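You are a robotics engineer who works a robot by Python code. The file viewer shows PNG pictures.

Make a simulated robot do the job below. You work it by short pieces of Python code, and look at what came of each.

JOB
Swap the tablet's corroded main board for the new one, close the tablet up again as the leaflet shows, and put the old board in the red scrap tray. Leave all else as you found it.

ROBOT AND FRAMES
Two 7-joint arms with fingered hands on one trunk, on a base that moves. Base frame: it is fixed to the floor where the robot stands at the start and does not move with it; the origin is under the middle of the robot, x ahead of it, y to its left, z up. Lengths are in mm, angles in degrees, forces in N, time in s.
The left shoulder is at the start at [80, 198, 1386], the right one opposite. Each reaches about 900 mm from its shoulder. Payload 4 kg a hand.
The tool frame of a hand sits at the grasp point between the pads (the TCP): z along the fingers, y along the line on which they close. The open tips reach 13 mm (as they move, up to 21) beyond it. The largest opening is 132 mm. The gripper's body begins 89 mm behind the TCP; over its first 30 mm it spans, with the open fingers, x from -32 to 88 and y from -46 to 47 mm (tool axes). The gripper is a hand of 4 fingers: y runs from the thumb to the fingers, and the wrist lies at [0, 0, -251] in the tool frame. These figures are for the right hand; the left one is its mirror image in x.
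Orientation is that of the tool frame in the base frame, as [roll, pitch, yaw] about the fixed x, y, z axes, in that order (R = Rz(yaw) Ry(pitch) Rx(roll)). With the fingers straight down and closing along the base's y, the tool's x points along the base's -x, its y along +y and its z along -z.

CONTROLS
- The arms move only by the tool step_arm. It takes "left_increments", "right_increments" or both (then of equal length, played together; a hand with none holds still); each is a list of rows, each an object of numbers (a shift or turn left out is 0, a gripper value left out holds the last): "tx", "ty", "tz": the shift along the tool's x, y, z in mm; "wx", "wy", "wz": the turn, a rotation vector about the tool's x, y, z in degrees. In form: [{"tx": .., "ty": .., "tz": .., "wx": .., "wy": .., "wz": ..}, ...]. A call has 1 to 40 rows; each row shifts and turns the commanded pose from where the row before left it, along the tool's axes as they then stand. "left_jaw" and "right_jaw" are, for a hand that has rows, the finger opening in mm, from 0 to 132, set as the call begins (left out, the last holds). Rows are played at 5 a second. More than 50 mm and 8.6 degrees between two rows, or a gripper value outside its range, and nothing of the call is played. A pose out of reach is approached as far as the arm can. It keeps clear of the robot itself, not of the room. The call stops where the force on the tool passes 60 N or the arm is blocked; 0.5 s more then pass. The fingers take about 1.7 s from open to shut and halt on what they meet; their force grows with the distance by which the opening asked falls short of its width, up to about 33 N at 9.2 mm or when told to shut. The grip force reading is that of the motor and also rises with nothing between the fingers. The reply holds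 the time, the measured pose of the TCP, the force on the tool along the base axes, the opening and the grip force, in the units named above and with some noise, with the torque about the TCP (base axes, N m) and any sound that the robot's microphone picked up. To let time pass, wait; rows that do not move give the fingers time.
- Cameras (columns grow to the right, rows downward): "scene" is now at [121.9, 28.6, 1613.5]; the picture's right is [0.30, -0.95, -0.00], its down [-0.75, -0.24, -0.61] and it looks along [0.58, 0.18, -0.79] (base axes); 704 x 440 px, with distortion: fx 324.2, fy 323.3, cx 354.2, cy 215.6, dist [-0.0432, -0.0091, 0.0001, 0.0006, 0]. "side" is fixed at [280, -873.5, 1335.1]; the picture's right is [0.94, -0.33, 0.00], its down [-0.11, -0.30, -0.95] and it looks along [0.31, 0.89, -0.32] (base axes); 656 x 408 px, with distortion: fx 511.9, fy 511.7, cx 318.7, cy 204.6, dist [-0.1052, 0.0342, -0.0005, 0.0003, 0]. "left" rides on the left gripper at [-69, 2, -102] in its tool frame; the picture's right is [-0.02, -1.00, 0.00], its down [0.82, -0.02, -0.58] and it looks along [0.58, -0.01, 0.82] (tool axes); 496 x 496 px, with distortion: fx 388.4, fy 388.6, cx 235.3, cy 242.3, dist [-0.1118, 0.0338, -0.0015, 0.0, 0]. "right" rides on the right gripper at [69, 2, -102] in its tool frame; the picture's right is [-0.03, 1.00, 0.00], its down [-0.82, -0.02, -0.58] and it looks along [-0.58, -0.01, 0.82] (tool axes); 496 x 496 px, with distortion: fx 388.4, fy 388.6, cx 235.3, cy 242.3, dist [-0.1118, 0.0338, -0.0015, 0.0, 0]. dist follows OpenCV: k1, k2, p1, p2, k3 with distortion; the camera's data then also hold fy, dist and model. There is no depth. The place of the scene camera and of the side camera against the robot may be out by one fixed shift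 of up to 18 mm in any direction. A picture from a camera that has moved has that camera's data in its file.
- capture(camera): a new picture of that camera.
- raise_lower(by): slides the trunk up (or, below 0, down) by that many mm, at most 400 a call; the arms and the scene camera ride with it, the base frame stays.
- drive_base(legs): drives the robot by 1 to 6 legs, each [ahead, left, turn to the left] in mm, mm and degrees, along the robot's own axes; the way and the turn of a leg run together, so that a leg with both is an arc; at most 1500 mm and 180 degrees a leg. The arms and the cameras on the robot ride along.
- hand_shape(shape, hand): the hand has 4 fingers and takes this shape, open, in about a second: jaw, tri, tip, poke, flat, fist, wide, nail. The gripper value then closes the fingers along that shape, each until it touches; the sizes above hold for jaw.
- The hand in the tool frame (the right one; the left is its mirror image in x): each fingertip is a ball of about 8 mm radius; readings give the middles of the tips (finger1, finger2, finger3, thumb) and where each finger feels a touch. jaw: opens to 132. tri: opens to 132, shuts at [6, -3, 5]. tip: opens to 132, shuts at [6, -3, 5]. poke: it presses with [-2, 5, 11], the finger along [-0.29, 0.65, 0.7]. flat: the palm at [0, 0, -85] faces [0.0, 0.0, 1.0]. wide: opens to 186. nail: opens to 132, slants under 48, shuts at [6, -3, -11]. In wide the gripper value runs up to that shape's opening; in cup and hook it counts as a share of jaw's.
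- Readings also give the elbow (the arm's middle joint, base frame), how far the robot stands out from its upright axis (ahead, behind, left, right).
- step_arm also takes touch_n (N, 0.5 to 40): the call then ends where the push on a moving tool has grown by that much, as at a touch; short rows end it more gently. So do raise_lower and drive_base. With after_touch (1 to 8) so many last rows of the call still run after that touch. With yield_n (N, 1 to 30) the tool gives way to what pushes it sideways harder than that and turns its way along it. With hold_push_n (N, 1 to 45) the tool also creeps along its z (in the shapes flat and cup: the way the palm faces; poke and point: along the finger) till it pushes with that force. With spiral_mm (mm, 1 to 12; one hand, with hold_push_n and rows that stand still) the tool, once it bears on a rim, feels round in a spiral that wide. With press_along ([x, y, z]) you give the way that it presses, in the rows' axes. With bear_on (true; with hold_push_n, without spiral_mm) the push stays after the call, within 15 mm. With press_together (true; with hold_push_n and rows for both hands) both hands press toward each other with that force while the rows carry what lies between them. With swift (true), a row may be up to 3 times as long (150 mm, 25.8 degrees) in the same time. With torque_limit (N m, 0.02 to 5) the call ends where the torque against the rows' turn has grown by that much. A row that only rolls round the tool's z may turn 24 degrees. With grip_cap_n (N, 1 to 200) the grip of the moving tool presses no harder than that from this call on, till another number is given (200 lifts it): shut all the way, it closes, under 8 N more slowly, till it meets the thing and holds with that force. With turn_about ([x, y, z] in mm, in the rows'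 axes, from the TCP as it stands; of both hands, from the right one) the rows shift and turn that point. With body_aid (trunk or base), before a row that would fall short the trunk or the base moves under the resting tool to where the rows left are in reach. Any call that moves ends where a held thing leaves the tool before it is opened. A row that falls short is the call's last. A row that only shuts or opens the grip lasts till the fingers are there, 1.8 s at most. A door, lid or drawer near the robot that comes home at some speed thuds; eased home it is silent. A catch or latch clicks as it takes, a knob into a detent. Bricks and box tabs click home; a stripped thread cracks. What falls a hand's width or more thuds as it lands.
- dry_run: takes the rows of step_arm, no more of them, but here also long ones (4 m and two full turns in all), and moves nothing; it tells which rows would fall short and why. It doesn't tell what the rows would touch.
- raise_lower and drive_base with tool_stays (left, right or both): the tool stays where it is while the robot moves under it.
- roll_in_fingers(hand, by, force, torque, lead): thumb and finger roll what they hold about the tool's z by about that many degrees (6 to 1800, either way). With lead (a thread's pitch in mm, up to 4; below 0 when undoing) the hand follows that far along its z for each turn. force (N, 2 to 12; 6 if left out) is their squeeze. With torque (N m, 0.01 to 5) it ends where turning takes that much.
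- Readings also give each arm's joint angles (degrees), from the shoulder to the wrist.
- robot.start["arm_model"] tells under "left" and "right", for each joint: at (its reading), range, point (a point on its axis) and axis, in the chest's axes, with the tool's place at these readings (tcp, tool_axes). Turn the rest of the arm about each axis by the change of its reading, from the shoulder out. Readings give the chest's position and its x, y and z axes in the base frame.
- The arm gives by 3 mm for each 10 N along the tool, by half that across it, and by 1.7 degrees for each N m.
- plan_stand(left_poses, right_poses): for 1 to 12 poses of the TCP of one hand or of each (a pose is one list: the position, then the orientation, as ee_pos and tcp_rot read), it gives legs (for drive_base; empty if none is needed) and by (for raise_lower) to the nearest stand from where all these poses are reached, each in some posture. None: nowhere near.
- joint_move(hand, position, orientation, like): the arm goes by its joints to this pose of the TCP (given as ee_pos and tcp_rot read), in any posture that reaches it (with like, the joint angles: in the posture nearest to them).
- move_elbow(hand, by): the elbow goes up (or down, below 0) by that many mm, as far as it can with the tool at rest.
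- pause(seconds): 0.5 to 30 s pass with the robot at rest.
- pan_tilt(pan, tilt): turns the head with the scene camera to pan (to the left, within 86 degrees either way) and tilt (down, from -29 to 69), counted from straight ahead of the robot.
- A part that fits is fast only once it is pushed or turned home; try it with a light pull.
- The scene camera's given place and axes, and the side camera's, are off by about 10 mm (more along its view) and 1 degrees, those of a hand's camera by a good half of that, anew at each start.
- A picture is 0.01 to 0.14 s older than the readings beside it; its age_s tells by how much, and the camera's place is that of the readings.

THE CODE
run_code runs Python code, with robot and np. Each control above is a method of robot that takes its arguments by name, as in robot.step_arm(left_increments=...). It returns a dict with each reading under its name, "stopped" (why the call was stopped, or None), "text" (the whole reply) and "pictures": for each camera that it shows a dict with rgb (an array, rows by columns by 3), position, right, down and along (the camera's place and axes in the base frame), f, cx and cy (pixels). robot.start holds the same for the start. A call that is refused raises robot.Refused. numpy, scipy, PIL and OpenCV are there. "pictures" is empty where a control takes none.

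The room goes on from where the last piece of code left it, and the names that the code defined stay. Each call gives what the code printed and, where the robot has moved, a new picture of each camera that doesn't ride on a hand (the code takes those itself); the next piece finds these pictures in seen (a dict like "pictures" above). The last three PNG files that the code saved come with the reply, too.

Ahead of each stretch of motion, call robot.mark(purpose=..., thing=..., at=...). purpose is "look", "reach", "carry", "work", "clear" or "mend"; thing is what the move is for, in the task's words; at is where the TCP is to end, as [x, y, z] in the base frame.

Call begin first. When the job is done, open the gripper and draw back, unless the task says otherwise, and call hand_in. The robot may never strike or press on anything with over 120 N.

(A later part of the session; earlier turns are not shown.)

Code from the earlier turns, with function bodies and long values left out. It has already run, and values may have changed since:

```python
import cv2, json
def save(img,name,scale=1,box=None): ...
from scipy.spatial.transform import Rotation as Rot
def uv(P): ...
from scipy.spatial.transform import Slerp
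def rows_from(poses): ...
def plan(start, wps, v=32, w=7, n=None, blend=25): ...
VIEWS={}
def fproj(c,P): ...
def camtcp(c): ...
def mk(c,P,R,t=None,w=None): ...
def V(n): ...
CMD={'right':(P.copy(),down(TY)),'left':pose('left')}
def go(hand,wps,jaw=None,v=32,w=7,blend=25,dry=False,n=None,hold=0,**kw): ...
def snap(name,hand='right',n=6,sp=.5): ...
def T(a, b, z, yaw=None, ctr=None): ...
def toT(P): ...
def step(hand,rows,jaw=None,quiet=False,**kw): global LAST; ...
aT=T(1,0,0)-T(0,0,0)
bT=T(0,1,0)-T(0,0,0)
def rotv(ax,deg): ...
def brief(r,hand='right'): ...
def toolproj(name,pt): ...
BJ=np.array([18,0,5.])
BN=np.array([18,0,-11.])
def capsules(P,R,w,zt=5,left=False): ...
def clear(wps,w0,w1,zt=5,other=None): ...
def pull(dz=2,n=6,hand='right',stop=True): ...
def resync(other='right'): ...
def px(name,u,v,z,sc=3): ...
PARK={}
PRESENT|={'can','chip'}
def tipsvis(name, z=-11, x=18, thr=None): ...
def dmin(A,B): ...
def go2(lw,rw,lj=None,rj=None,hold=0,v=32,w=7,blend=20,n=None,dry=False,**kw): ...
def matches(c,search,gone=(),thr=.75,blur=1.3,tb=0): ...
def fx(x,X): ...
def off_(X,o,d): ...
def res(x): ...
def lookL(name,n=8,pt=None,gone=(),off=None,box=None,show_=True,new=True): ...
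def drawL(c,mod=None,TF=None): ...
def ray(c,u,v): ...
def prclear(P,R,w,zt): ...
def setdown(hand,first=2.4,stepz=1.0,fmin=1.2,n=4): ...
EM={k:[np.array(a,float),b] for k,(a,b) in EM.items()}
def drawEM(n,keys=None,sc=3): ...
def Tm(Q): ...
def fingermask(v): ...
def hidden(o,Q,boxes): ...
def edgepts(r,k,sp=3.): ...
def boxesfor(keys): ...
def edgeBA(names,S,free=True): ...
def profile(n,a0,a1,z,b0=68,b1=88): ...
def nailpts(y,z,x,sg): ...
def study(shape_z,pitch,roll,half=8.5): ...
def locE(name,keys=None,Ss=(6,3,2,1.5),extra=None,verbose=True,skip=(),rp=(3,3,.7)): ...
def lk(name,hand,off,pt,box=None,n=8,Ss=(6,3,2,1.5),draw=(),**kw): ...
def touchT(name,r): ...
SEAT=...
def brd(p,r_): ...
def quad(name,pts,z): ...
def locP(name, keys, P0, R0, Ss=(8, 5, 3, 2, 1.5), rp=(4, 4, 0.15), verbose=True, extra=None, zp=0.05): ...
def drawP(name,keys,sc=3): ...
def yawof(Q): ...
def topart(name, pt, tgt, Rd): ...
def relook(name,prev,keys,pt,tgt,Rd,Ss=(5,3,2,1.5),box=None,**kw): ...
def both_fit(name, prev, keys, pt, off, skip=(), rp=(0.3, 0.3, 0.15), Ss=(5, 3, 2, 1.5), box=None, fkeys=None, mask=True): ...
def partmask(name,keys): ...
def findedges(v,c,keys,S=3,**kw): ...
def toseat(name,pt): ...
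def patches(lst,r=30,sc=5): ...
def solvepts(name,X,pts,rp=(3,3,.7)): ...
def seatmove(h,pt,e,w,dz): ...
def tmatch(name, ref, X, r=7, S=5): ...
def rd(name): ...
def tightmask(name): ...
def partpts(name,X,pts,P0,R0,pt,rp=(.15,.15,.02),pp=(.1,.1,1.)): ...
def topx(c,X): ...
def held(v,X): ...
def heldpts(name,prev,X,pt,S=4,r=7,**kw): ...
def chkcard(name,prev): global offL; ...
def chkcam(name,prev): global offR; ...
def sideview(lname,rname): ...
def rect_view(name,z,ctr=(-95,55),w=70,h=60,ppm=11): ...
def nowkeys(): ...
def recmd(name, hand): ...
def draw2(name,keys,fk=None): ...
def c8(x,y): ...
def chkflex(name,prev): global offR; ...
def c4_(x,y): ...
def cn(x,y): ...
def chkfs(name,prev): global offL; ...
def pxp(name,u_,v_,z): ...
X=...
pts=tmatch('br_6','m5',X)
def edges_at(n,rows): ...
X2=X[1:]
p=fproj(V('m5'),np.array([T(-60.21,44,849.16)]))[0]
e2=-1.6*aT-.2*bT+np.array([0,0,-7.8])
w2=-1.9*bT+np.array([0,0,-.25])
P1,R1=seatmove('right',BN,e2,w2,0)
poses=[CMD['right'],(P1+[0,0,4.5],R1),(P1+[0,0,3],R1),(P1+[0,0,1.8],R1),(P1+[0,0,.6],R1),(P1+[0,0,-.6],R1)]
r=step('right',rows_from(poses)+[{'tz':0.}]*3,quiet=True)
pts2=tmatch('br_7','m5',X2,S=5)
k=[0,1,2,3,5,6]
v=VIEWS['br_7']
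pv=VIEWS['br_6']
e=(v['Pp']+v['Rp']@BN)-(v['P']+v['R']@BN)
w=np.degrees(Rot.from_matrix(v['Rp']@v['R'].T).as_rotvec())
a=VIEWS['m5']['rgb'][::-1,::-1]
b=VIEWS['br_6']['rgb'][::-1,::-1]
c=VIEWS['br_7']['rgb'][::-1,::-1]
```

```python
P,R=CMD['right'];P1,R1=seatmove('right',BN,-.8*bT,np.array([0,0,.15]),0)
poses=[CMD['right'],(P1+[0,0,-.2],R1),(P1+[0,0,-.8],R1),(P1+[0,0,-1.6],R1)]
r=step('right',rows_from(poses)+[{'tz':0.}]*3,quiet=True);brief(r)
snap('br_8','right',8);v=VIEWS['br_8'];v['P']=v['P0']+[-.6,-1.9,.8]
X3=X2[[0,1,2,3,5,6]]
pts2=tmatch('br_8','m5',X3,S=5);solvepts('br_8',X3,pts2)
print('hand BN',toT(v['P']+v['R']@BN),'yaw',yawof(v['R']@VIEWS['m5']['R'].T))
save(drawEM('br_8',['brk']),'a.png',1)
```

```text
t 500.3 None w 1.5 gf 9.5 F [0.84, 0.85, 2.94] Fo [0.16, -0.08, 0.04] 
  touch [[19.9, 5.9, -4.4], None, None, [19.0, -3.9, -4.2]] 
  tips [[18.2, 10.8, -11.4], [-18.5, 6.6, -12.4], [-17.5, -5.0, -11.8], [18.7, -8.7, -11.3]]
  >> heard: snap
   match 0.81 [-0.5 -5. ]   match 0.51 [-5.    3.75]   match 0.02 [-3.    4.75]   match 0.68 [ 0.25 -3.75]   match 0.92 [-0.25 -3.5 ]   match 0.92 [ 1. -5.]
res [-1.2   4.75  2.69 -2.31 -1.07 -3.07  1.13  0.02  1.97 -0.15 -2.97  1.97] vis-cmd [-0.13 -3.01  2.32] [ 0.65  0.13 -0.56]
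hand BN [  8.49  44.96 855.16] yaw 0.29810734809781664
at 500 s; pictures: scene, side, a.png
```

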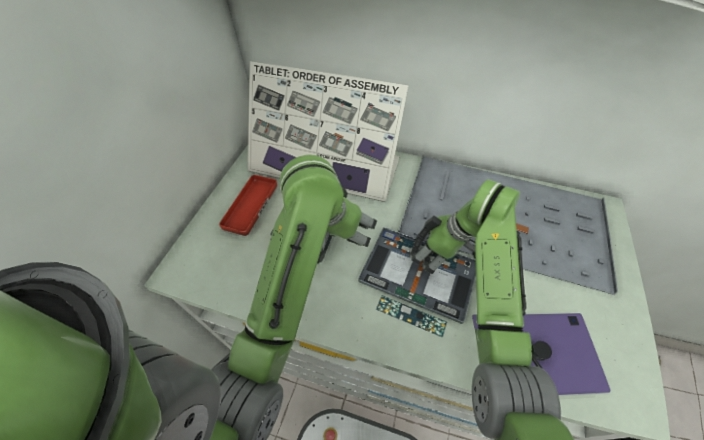

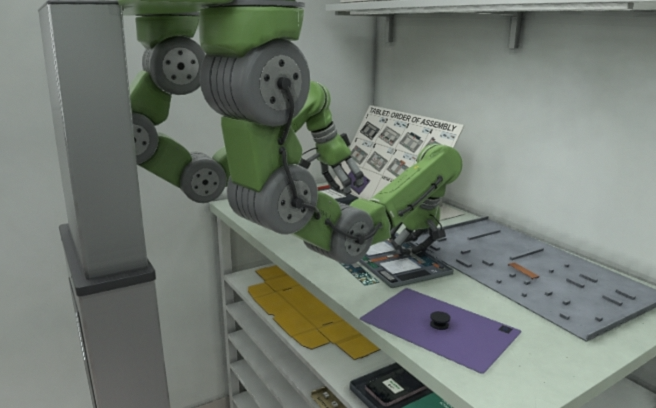

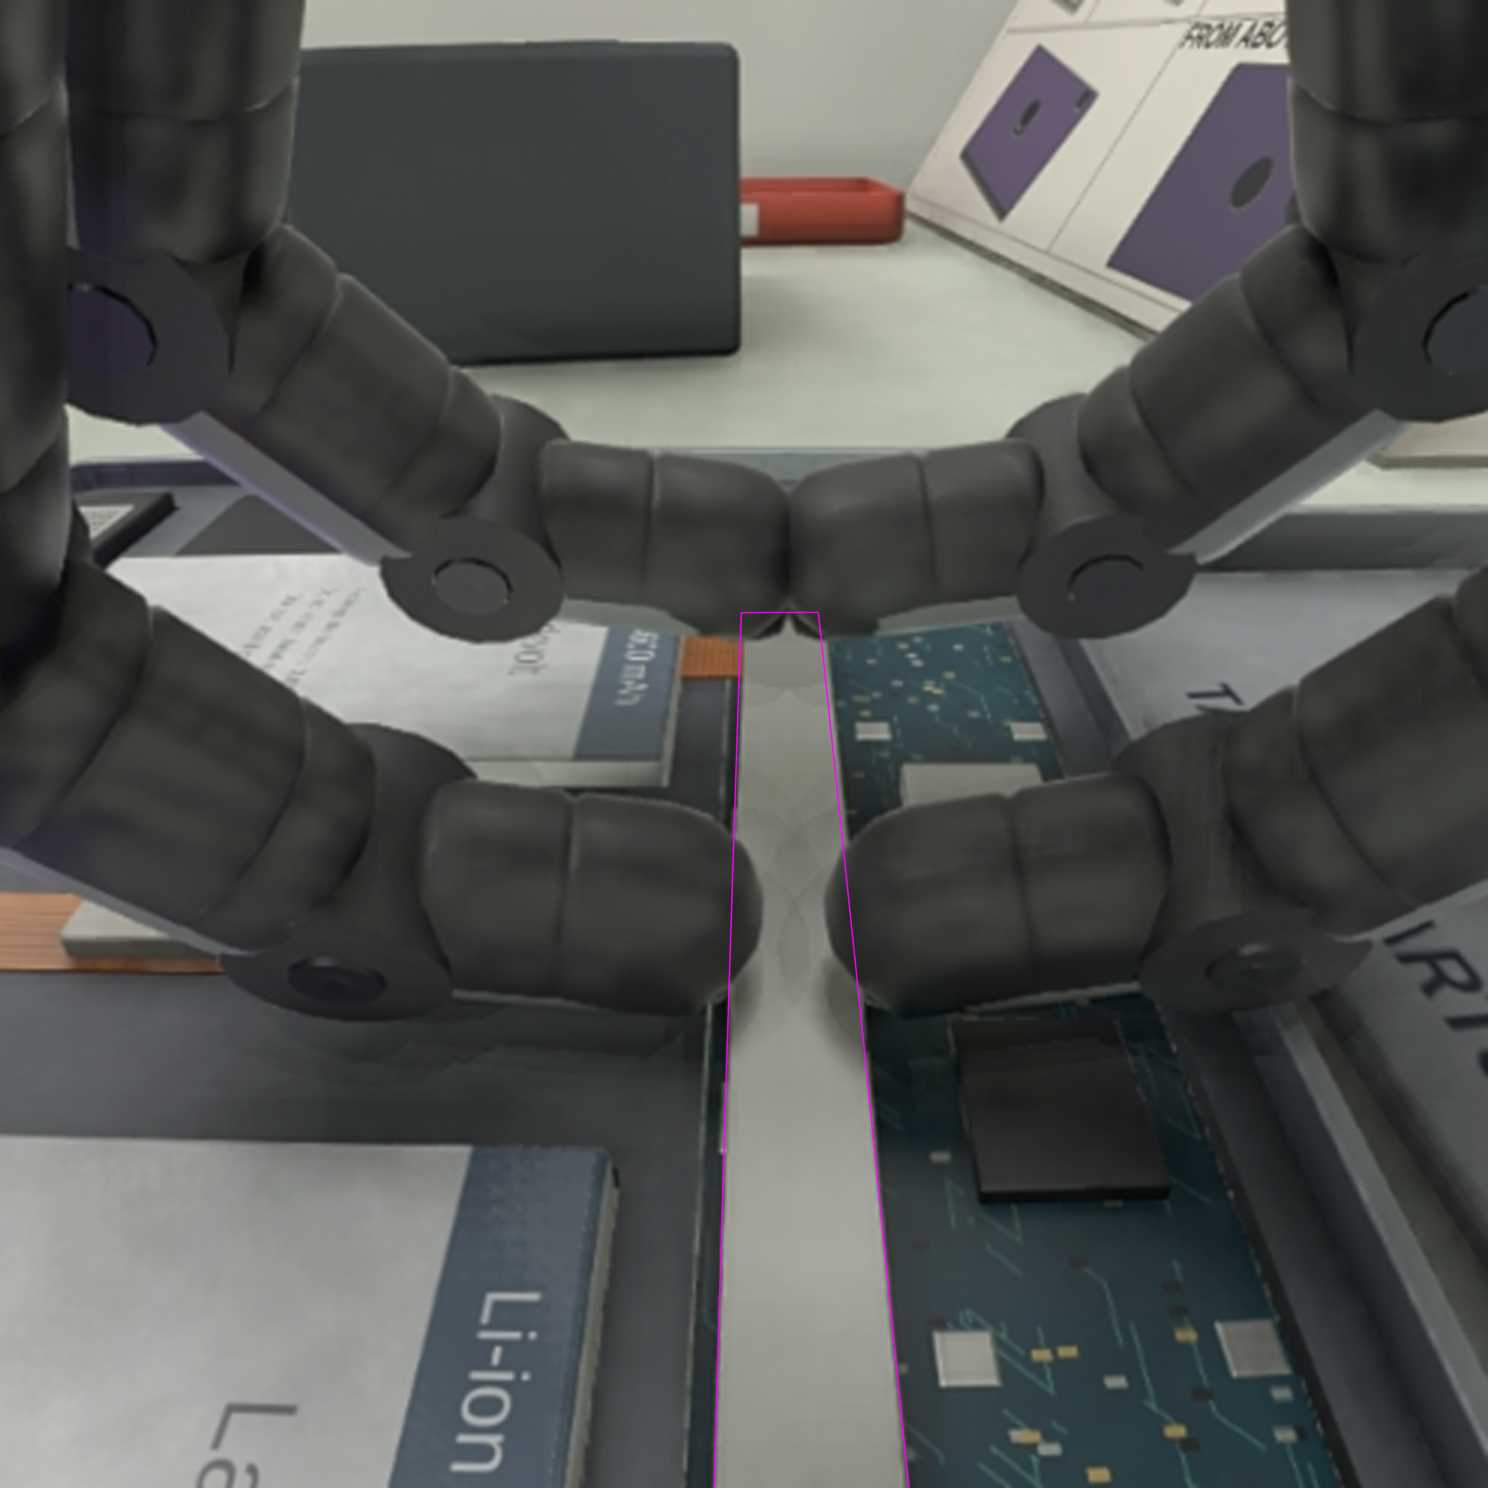

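```python
P,R=CMD['right']
robot.mark(purpose='clear',thing='bracket',at=(P+[0,0,32]).tolist())
r=step('right',rows_from([(P+[0,0,z],R) for z in (0,.7,1.4,2.2,4,10,20,29,33)]),jaw=9,quiet=True);brief(r)
PRESENT.add('brk')
snap('br_9','right',8);v=VIEWS['br_9'];v['P']=v['P0']+[-.6,-1.9,.3]
print(nowkeys());o=locE('br_9',keys=[k for k in nowkeys() if k not in('padL','padR','chip','brk')])
save(drawEM('br_9',nowkeys()+['brk']),'a.png',1)
save(np.hstack([cv2.resize(VIEWS[n]['rgb'][::-1,::-1].copy(),None,fx=1.5,fy=1.5,interpolation=cv2.INTER_CUBIC) for n in('k3','cu_park0','cu_park')]),'b.png',1)
print(PARK['copper'],uv(PARK['copper'][0]),SEAT.get('copper'),EM['copper'],BJ)
for n in('k3','cu_park0','cu_park'):print(n,VIEWS[n]['P0'],VIEWS[n]['P'],VIEWS[n]['w'],VIEWS[n]['tips'])
print([k for k in VIEWS if k.startswith('k') or k.startswith('cu')])
```

```text
t 502.9 None w 8.1 gf 0.1 F [-0.6, 0.4, 0.2] Fo None 
  touch None 
  tips [[18.4, 11.7, -10.1], [-18.3, 11.8, -10.7], [-18.1, -11.6, -10.9], [18.5, -12.3, -11.4]]
['foamL', 'foamR', 'qr', 'grR', 'grL', 'batR', 'batL', 'tabL', 'tabS', 'card', 'cam', 'can', 'chip', 'cardlab', 'padL', 'padR']
locE br_9 n 96 inl 80 med 0.23 vis-cmd [-1.2  -0.92 -0.09] rot [-0.22 -0.05 -0.41] sd [0.05 0.05 0.08 0.03]
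(array([1061.9 ,  -62.35,  868.03]), array([[-0.86, -0.08,  0.5 ],
       [-0.07,  1.  ,  0.04],
       [-0.5 , -0.  , -0.87]])) [1028.15 -272.8   868.03] None [array([-37.75,  38.44,  51.94,  72.41, 849.93]), 'any'] [18.  0.  5.]
k3 [884.7  106.97 866.68] [884.62 106.17 869.69] 50.0 [[16.9, 35.1, 5.4], [-18.0, 25.9, 3.9], [-18.3, -25.7, 3.6], [18.0, -35.1, 5.3]]
cu_park0 [1061.9   -62.35  868.03] [1061.9   -63.15  868.73] 44.2 [[18.0, 38.2, 5.0], [-17.8, 5.9, -2.1], [-17.5, -5.9, -1.8], [17.9, -33.9, 4.3]]
cu_park [1061.9   -62.35  868.83] [1061.9   -63.15  869.53] 66.5 [[17.8, 42.2, 5.4], [-18.1, 41.3, 4.8], [-17.8, -41.0, 5.1], [17.4, -40.5, 4.9]]
['k1', 'k2', 'k3', 'k4', 'k5', 'cu_park0', 'cu_park']
at 503 s; pictures: scene, side, a.png
```

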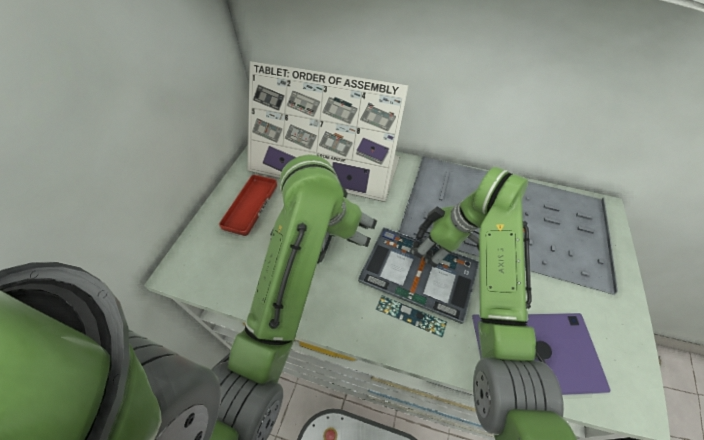

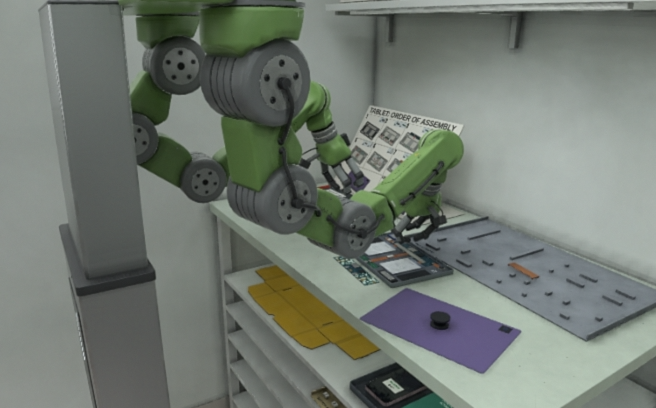

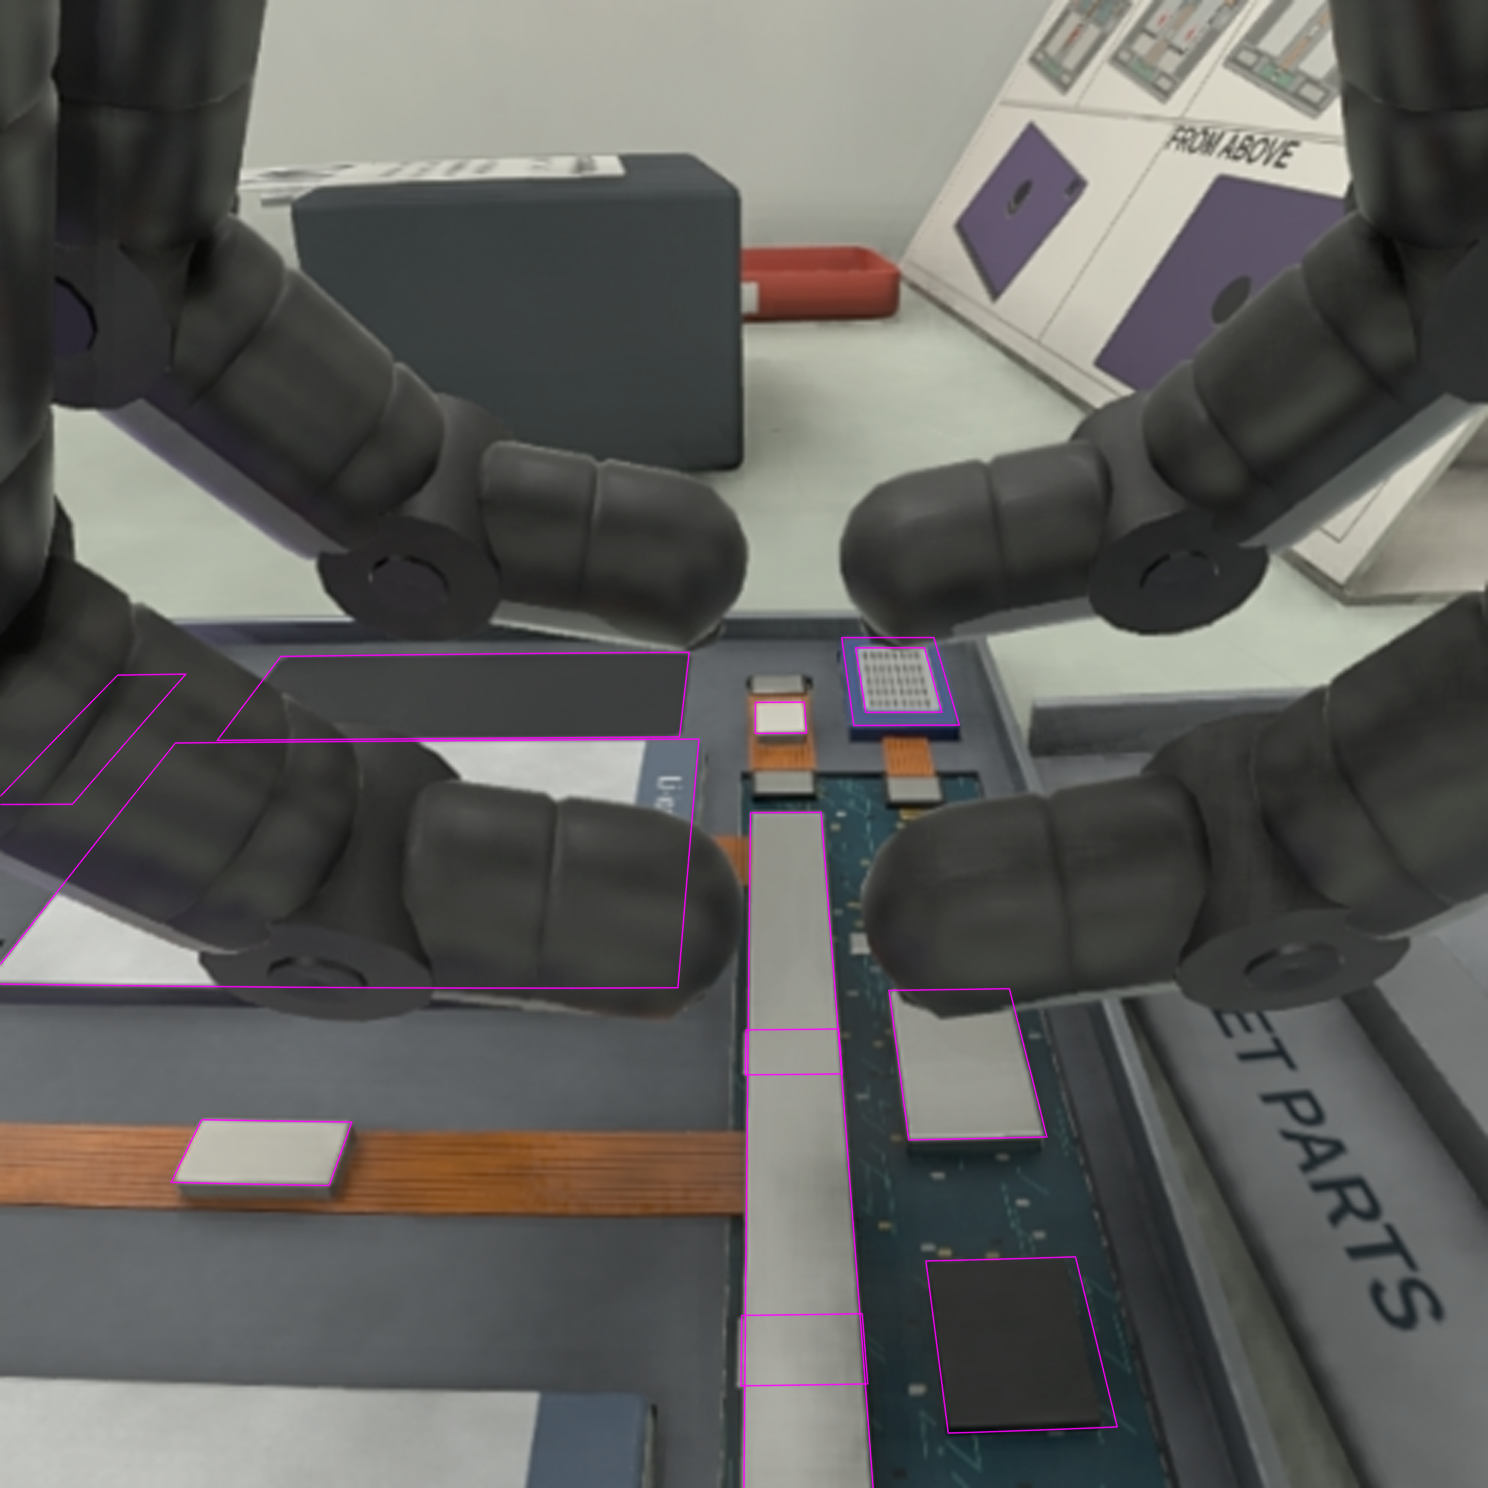

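View b.png

```text
The path b.png is not an absolute path, it should start with `/`. Maybe you meant /b.png?
```

```python
import os;print(os.getcwd())
save(np.hstack([cv2.resize(VIEWS[n]['rgb'][::-1,::-1].copy(),None,fx=1.5,fy=1.5,interpolation=cv2.INTER_CUBIC) for n in('k2','k3')]),'c.png',1)
save(np.hstack([cv2.resize(VIEWS[n]['rgb'][::-1,::-1].copy(),None,fx=1.5,fy=1.5,interpolation=cv2.INTER_CUBIC) for n in('cu_park0','cu_park')]),'d.png',1)
offR=VIEWS['br_9']['P']-VIEWS['br_9']['P0']
for n in('k1','k2','k3','k4','k5'):print(n,VIEWS[n]['P0'],toT(VIEWS[n]['P']+VIEWS[n]['R']@BJ),VIEWS[n]['w'],VIEWS[n]['tips'])
```

```text
/workdir/runs/start0
k1 [884.14 106.52 876.98] [  0.19  60.23 865.2 ] 64.0 [[17.8, 40.5, 5.6], [-17.4, 40.3, 4.9], [-17.9, -38.6, 4.6], [18.5, -40.8, 5.7]]
k2 [884.73 106.57 867.68] [  0.28  61.13 855.9 ] 63.8 [[17.8, 40.5, 5.6], [-17.4, 40.3, 4.9], [-17.9, -38.6, 4.6], [17.8, -39.1, 4.5]]
k3 [884.7  106.97 866.68] [ -0.38  60.92 856.38] 50.0 [[16.9, 35.1, 5.4], [-18.0, 25.9, 3.9], [-18.3, -25.7, 3.6], [18.0, -35.1, 5.3]]
k4 [884.7  106.97 871.68] [  0.23  61.08 858.04] 44.2 [[18.0, 38.2, 5.0], [-17.8, 5.9, -2.1], [-17.5, -5.9, -1.8], [17.9, -33.9, 4.3]]
k5 [1061.9   -62.35  870.63] [182.42 224.28 858.02] 44.2 [[18.0, 38.2, 5.0], [-17.8, 5.9, -2.1], [-17.5, -5.9, -1.8], [17.9, -33.9, 4.3]]
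at 503 s; pictures: c.png, d.png
```

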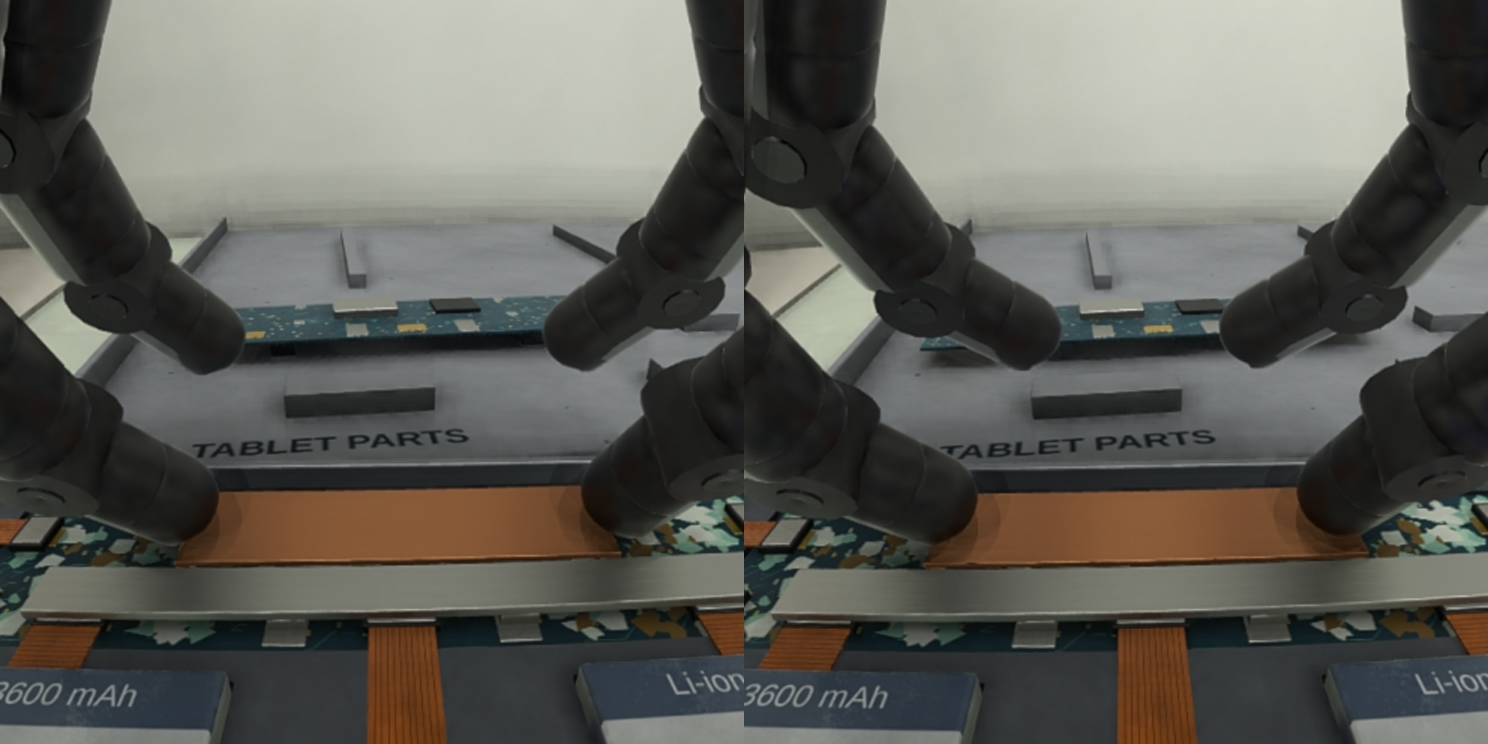

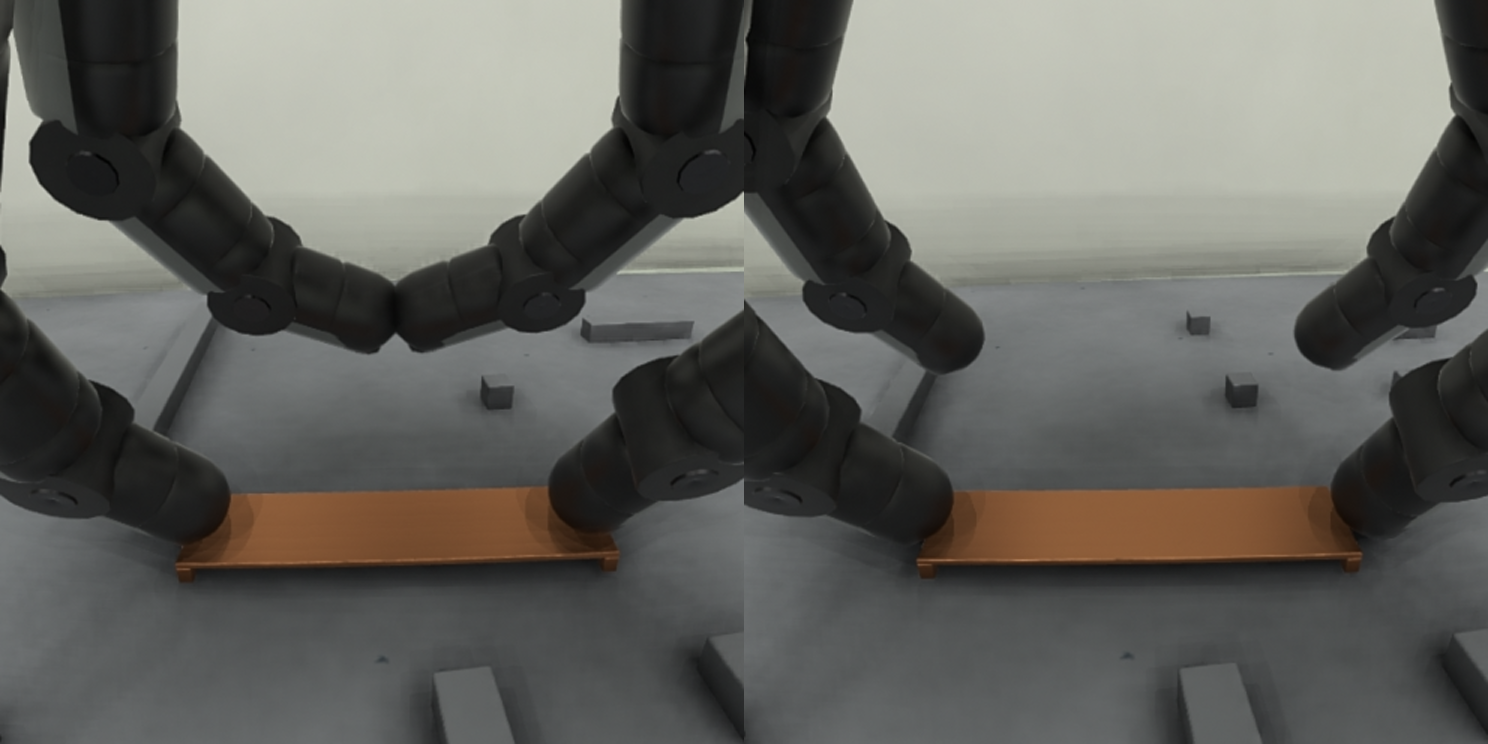

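```python
Pc,Rc=PARK['copper'];P,R=CMD['right']
Ph=Pc+[0,0,22]
wps=[(P+(Ph-P)*.25+[0,0,12],Slerp([0,1],Rot.from_matrix([R,Rc]))(.35).as_matrix()),(P+(Ph-P)*.85+[0,0,14],Rc),(Ph,Rc)]
ok=go('right',wps,w=7.5,dry=True)
A=capsules(*CMD['left'],21,-10,True);print([(round(dmin(A,capsules(p,r_,100,5))),round((capsules(p,r_,100,5)[:,2]-capsules(p,r_,100,5)[:,3]).min())) for p,r_ in plan(CMD['right'],wps,w=7.5)])
if ok:
    robot.mark(purpose='reach',thing='copper heat strip',at=Pc.tolist())
    r=robot.hand_shape(shape='jaw',hand='right');LAST=r;print(r['stopped'],r['right_ft_force'])
    r=go('right',wps,jaw=66,w=7.5,hold=1,quiet=True);brief(r)
    snap('cu_1','right',8);v=VIEWS['cu_1'];v['P']=v['P0']+offR
    # the stored pose of the parked strip, as the start of the fit
    k3=VIEWS['k3'];P0=k3['P']+[0,0,22];v['Pp'],v['Rp']=P0,k3['R']
    save(drawP('cu_1',['copper']),'a.png',1)
```

```text
16 rows: every row is in reach
[(113, 861), (114, 862), (117, 864), (123, 867), (129, 869), (139, 872), (151, 873), (165, 874), (182, 875), (201, 875), (219, 876), (232, 877), (242, 878), (253, 878), (266, 875), (281, 869), (289, 867)]
None [-0.4, 0.2, -0.3]
t 507.6 None w 66.0 gf 0.0 F [0.6, 0.7, -0.3] Fo None 
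  touch None 
  tips [[18.7, 41.0, 5.5], [-18.6, 41.0, 5.2], [-18.2, -41.6, 5.9], [17.9, -41.6, 5.0]]
Traceback (most recent call last):
  File "code293", line 10, in <module>
    snap('cu_1','right',8);v=VIEWS['cu_1'];v['P']=v['P0']+offR
    ~~~~^^^^^^^^^^^^^^^^^^
  File "code24", line 26, in snap
    c=cap(hand,n);c['hand']=hand;c['tcp']=pose(hand);c['P0']=CMD[hand][0].copy();c['P']=c['P0'].copy();c['R']=camtcp(c)[1];c['sp']=sp;c['w']=LAST[hand+'_grip_width'];c['tips']=LAST[hand+'_fingertips'];VIEWS[name]=c;return V(name)
                                                                                                              ~~~~~~^^^
  File "code23", line 6, in camtcp
    R=Rc(c)@CT[c['hand']]['R0'].T;return c['position']-R@NOM[c['hand']],R
      ~~^^^
TypeError: 'numpy.ndarray' object is not callable
at 508 s; pictures: scene, side
```

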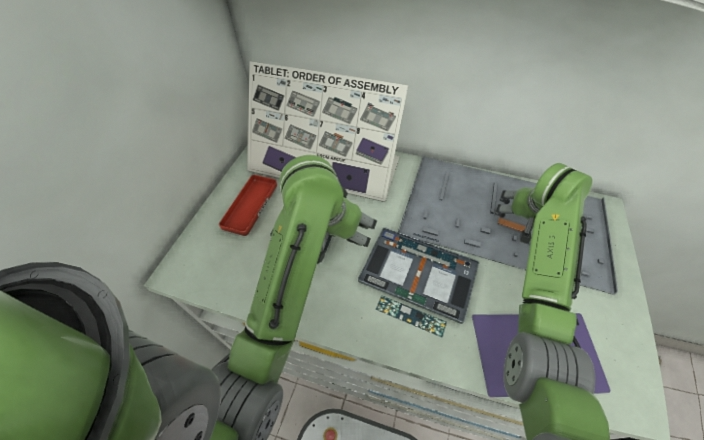

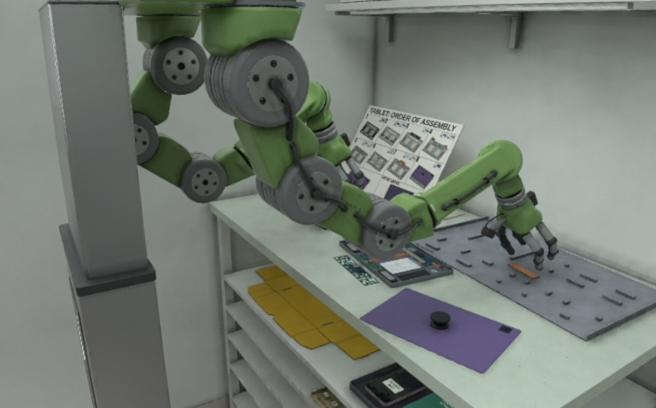

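```python
import linecache,re
L_=linecache.getlines('code2');i=[j for j,l in enumerate(L_) if l.startswith('def Rc')][0];j=i+1
while j<len(L_) and L_[j].startswith(' '):j+=1
src=''.join(L_[i:j]);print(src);exec(src,globals())
print(np.abs(camtcp(VIEWS['br_9'])[1]-VIEWS['br_9']['R']).max())
snap('cu_1','right',8);v=VIEWS['cu_1'];v['P']=v['P0']+offR
k3=VIEWS['k3'];v['Pp'],v['Rp']=k3['P']+[0,0,22],k3['R']
save(drawP('cu_1',['copper']),'a.png',1)
```

```text
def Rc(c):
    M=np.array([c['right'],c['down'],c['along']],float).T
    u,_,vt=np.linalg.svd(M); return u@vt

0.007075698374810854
at 508 s; pictures: a.png
```

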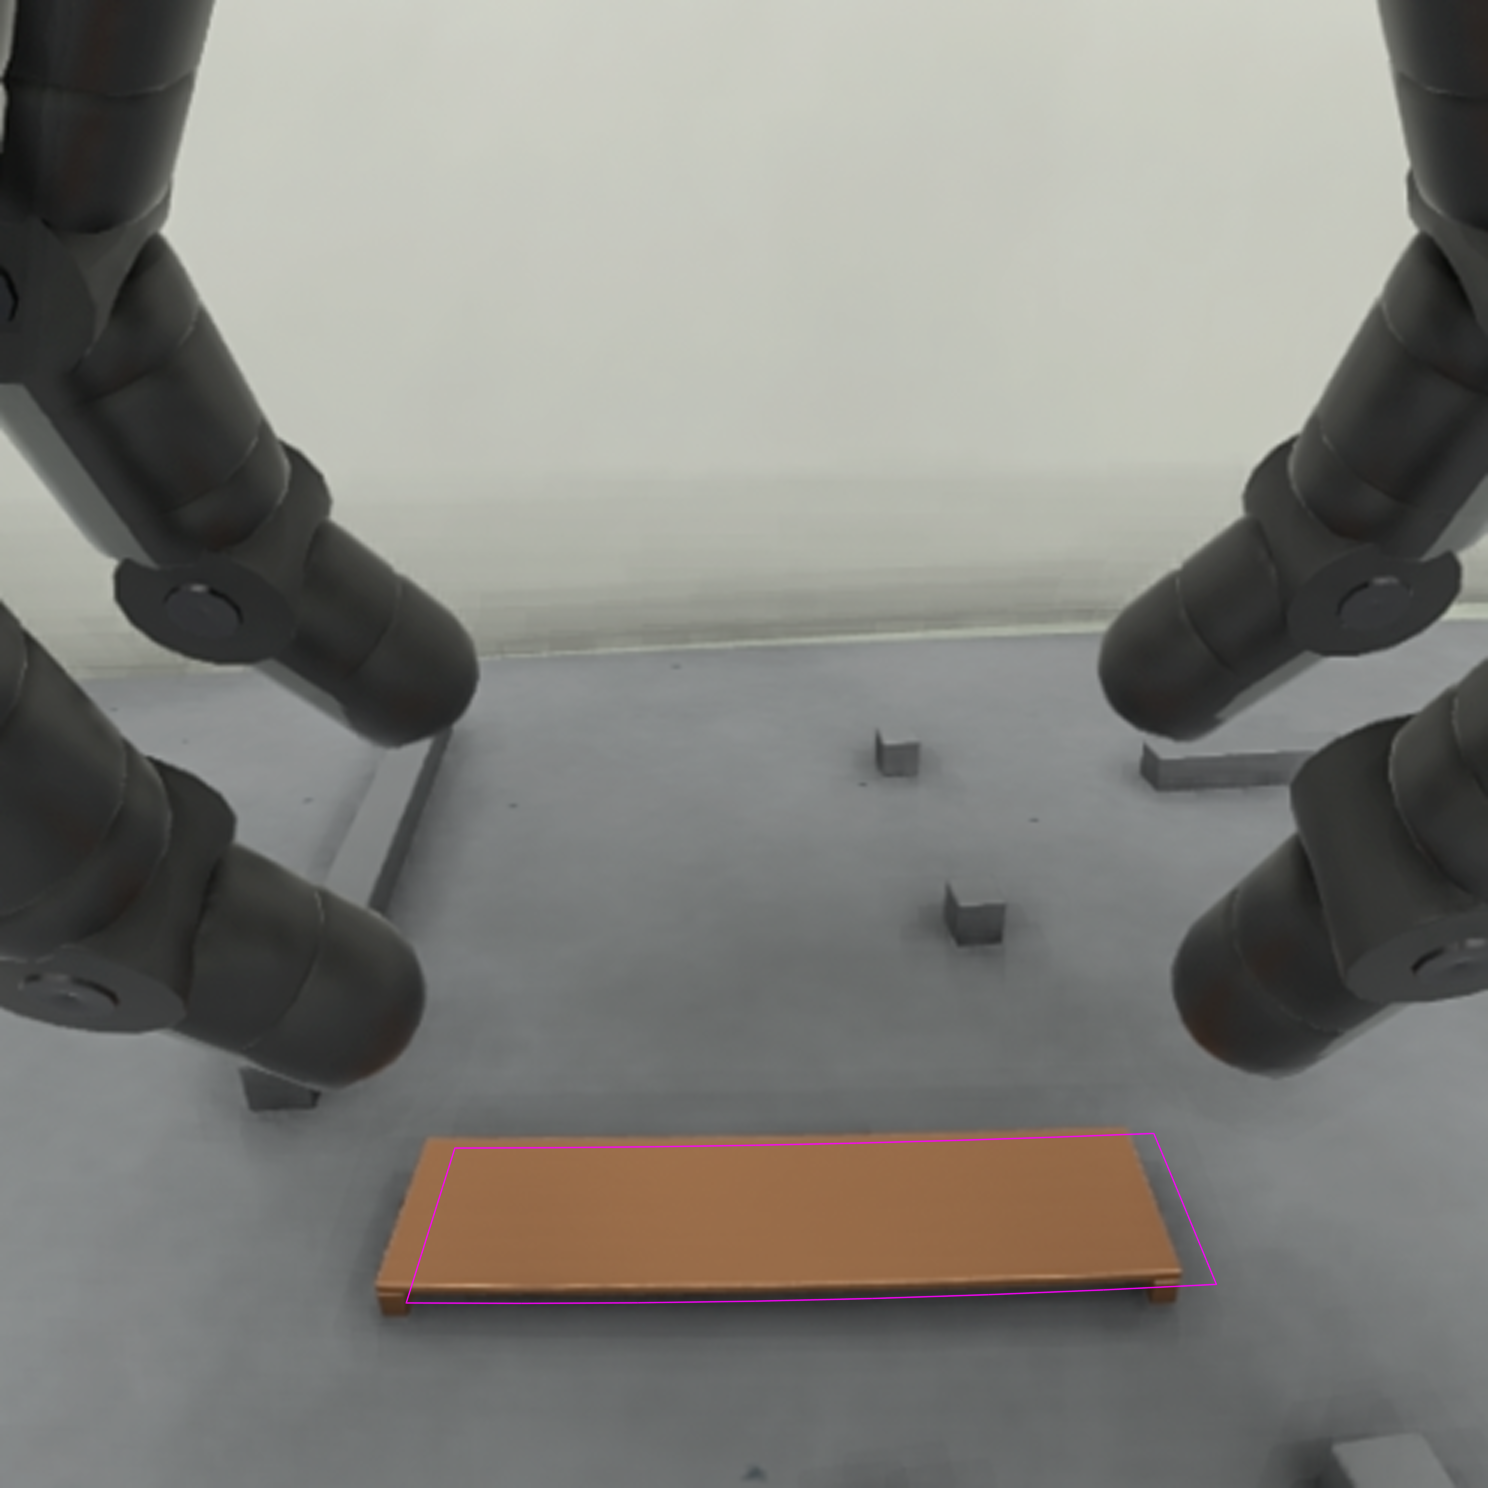

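```python
for n in('k1','k2','k3'):
    vv=VIEWS[n];Pk,Rk_=vv['P'].copy(),vv['R'].copy()
    o=locE(n,keys=['batR','batL','brk','tabL','tabS','card','cam','copper'],Ss=(4,3,2,1.5))
    print(n,'old',toT(Pk+Rk_@BJ),'new',toT(vv['P']+vv['R']@BJ))
    locP(n,['copper'],vv['P'],vv['R'],Ss=(4,3,2,1.5));print('   part rel',toT(vv['Pp']+vv['Rp']@BJ),yawof(vv['Rp']@vv['R'].T))
v=VIEWS['cu_1'];R0=rotv([0,0,1],yawof(k3['R']@camtcp(v)[1].T))@camtcp(v)[1]
locP('cu_1',['copper'],T(2.5,60,878)-R0@BJ,R0,Ss=(8,5,3,2,1.5));print(toT(v['Pp']+v['Rp']@BJ),yawof(v['Rp']@k3['R'].T))
save(drawP('cu_1',['copper']),'a.png',1,(200,900,1400,1450));save(drawEM('k3',['batR','batL','brk','copper']),'b.png',1,(0,800,1488,1488))
```

```text
locE k1 n 53 inl 37 med 0.30 vis-cmd [-0.28 -1.    1.68] rot [ 0.03 -0.14 -0.17] sd [0.07 0.08 0.08 0.08]
k1 old [  0.19  60.23 865.2 ] new [  0.22  60.15 865.31]
locP k1 n 34 inl 33 med 0.32 d [ 0.21  0.04 -0.08  0.01 -0.04  0.11] sd [0.1  0.07 0.08 0.07 0.07 0.16]
   part rel [  0.22  60.37 865.22] 0.10979879780749312
locE k2 n 45 inl 42 med 0.24 vis-cmd [-0.58 -2.53  2.67] rot [ 0.02 -0.02 -0.07] sd [0.13 0.22 0.15 0.09]
k2 old [  0.28  61.13 855.9 ] new [  1.73  60.31 857.02]
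locP k2 n 26 inl 25 med 0.12 d [-0.78 -0.07  0.62 -0.   -0.   -0.05] sd [0.9  9.97 0.36 0.07 0.07 0.17]
   part rel [  1.73  59.52 857.64] -0.04519010901439638
locE k3 n 48 inl 27 med 0.48 vis-cmd [-0.44 -0.67  3.52] rot [-0.08 -0.19 -0.13] sd [0.09 0.06 0.1  0.08]
k3 old [ -0.38  60.92 856.38] new [ -0.55  60.62 856.85]
locP k3 n 24 inl 23 med 0.09 d [-1.22 -0.1   1.19 -0.   -0.   -0.12] sd [0.9  9.97 0.36 0.07 0.07 0.18]
   part rel [ -0.57  59.39 858.03] -0.11749841651451405
locP cu_1 n 40 inl 35 med 0.32 d [ 0.05 -0.17 -0.51  0.   -0.04  0.45] sd [0.1  0.08 0.08 0.07 0.07 0.15]
[  2.78  60.05 877.48] 0.45434516485733856
at 508 s; pictures: a.png, b.png
```

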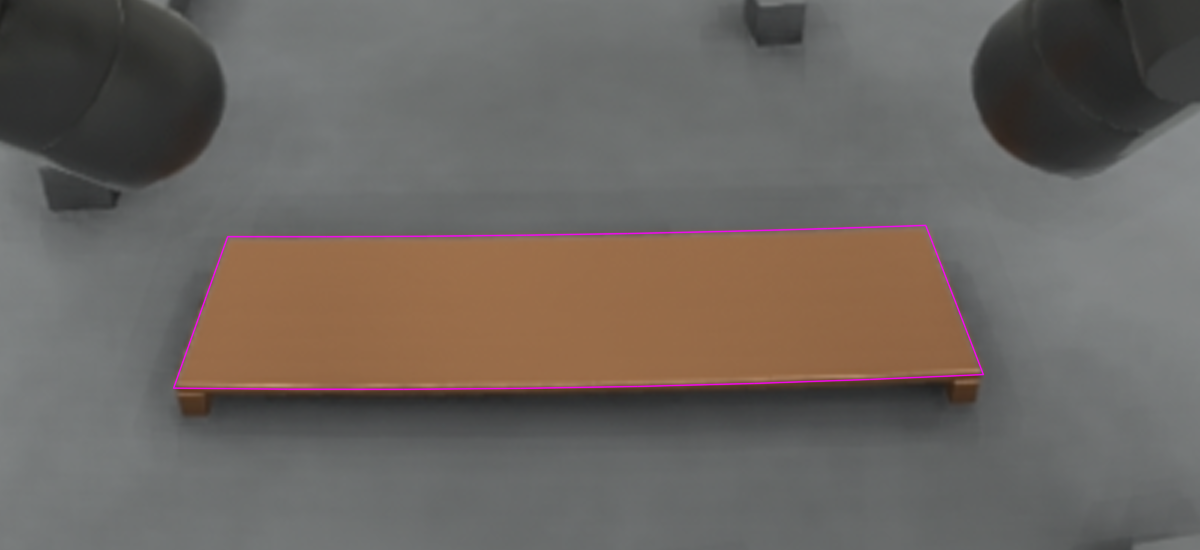

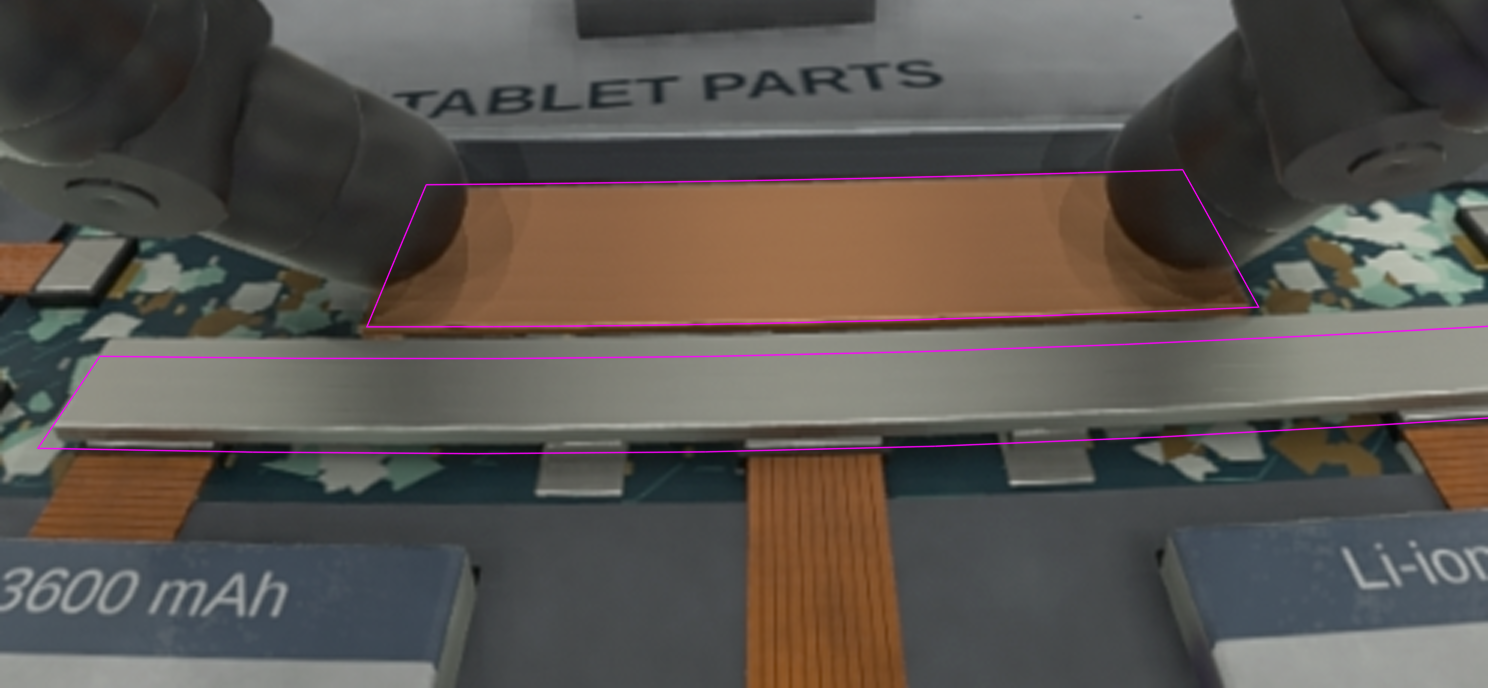

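```python
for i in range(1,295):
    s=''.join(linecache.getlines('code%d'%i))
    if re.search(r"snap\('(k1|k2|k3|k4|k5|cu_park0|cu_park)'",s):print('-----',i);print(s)
for n in('k4','k5','cu_park0','cu_park'):
    vv=VIEWS[n];R0=rotv([0,0,1],yawof(k3['R']@camtcp(vv)[1].T))@camtcp(vv)[1]
    locP(n,['copper'],T(0,60.5,857.5)-R0@BJ,R0,Ss=(4,3,2,1.5));print('   part rel',toT(vv['Pp']+vv['Rp']@BJ),yawof(vv['Rp']@k3['R'].T))
```

```text
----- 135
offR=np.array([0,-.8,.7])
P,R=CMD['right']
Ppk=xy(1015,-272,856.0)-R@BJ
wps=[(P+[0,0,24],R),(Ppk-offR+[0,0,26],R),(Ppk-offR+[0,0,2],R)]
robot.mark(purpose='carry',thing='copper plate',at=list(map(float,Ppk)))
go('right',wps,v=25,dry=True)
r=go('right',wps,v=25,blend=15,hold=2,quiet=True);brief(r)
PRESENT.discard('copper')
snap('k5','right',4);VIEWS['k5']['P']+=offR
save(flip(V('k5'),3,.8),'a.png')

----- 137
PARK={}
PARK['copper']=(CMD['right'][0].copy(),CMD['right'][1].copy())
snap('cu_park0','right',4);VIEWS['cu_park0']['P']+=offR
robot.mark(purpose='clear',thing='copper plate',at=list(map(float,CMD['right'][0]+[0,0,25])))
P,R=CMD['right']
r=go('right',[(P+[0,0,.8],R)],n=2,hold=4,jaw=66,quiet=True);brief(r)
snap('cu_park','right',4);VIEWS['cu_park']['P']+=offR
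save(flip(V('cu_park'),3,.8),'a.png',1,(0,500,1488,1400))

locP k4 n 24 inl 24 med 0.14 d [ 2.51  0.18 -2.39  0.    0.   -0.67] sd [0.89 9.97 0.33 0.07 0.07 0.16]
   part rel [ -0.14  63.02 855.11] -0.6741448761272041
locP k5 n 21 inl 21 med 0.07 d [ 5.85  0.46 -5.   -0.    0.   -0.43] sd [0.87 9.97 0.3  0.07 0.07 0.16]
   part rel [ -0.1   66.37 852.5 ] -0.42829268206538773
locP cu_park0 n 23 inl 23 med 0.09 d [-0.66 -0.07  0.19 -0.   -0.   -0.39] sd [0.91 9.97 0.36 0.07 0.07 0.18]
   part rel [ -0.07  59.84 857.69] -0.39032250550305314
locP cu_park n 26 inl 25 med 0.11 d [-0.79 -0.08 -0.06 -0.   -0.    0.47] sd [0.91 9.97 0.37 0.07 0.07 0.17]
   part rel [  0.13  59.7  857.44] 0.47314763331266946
at 508 s; pictures: none, as the robot has not moved
```

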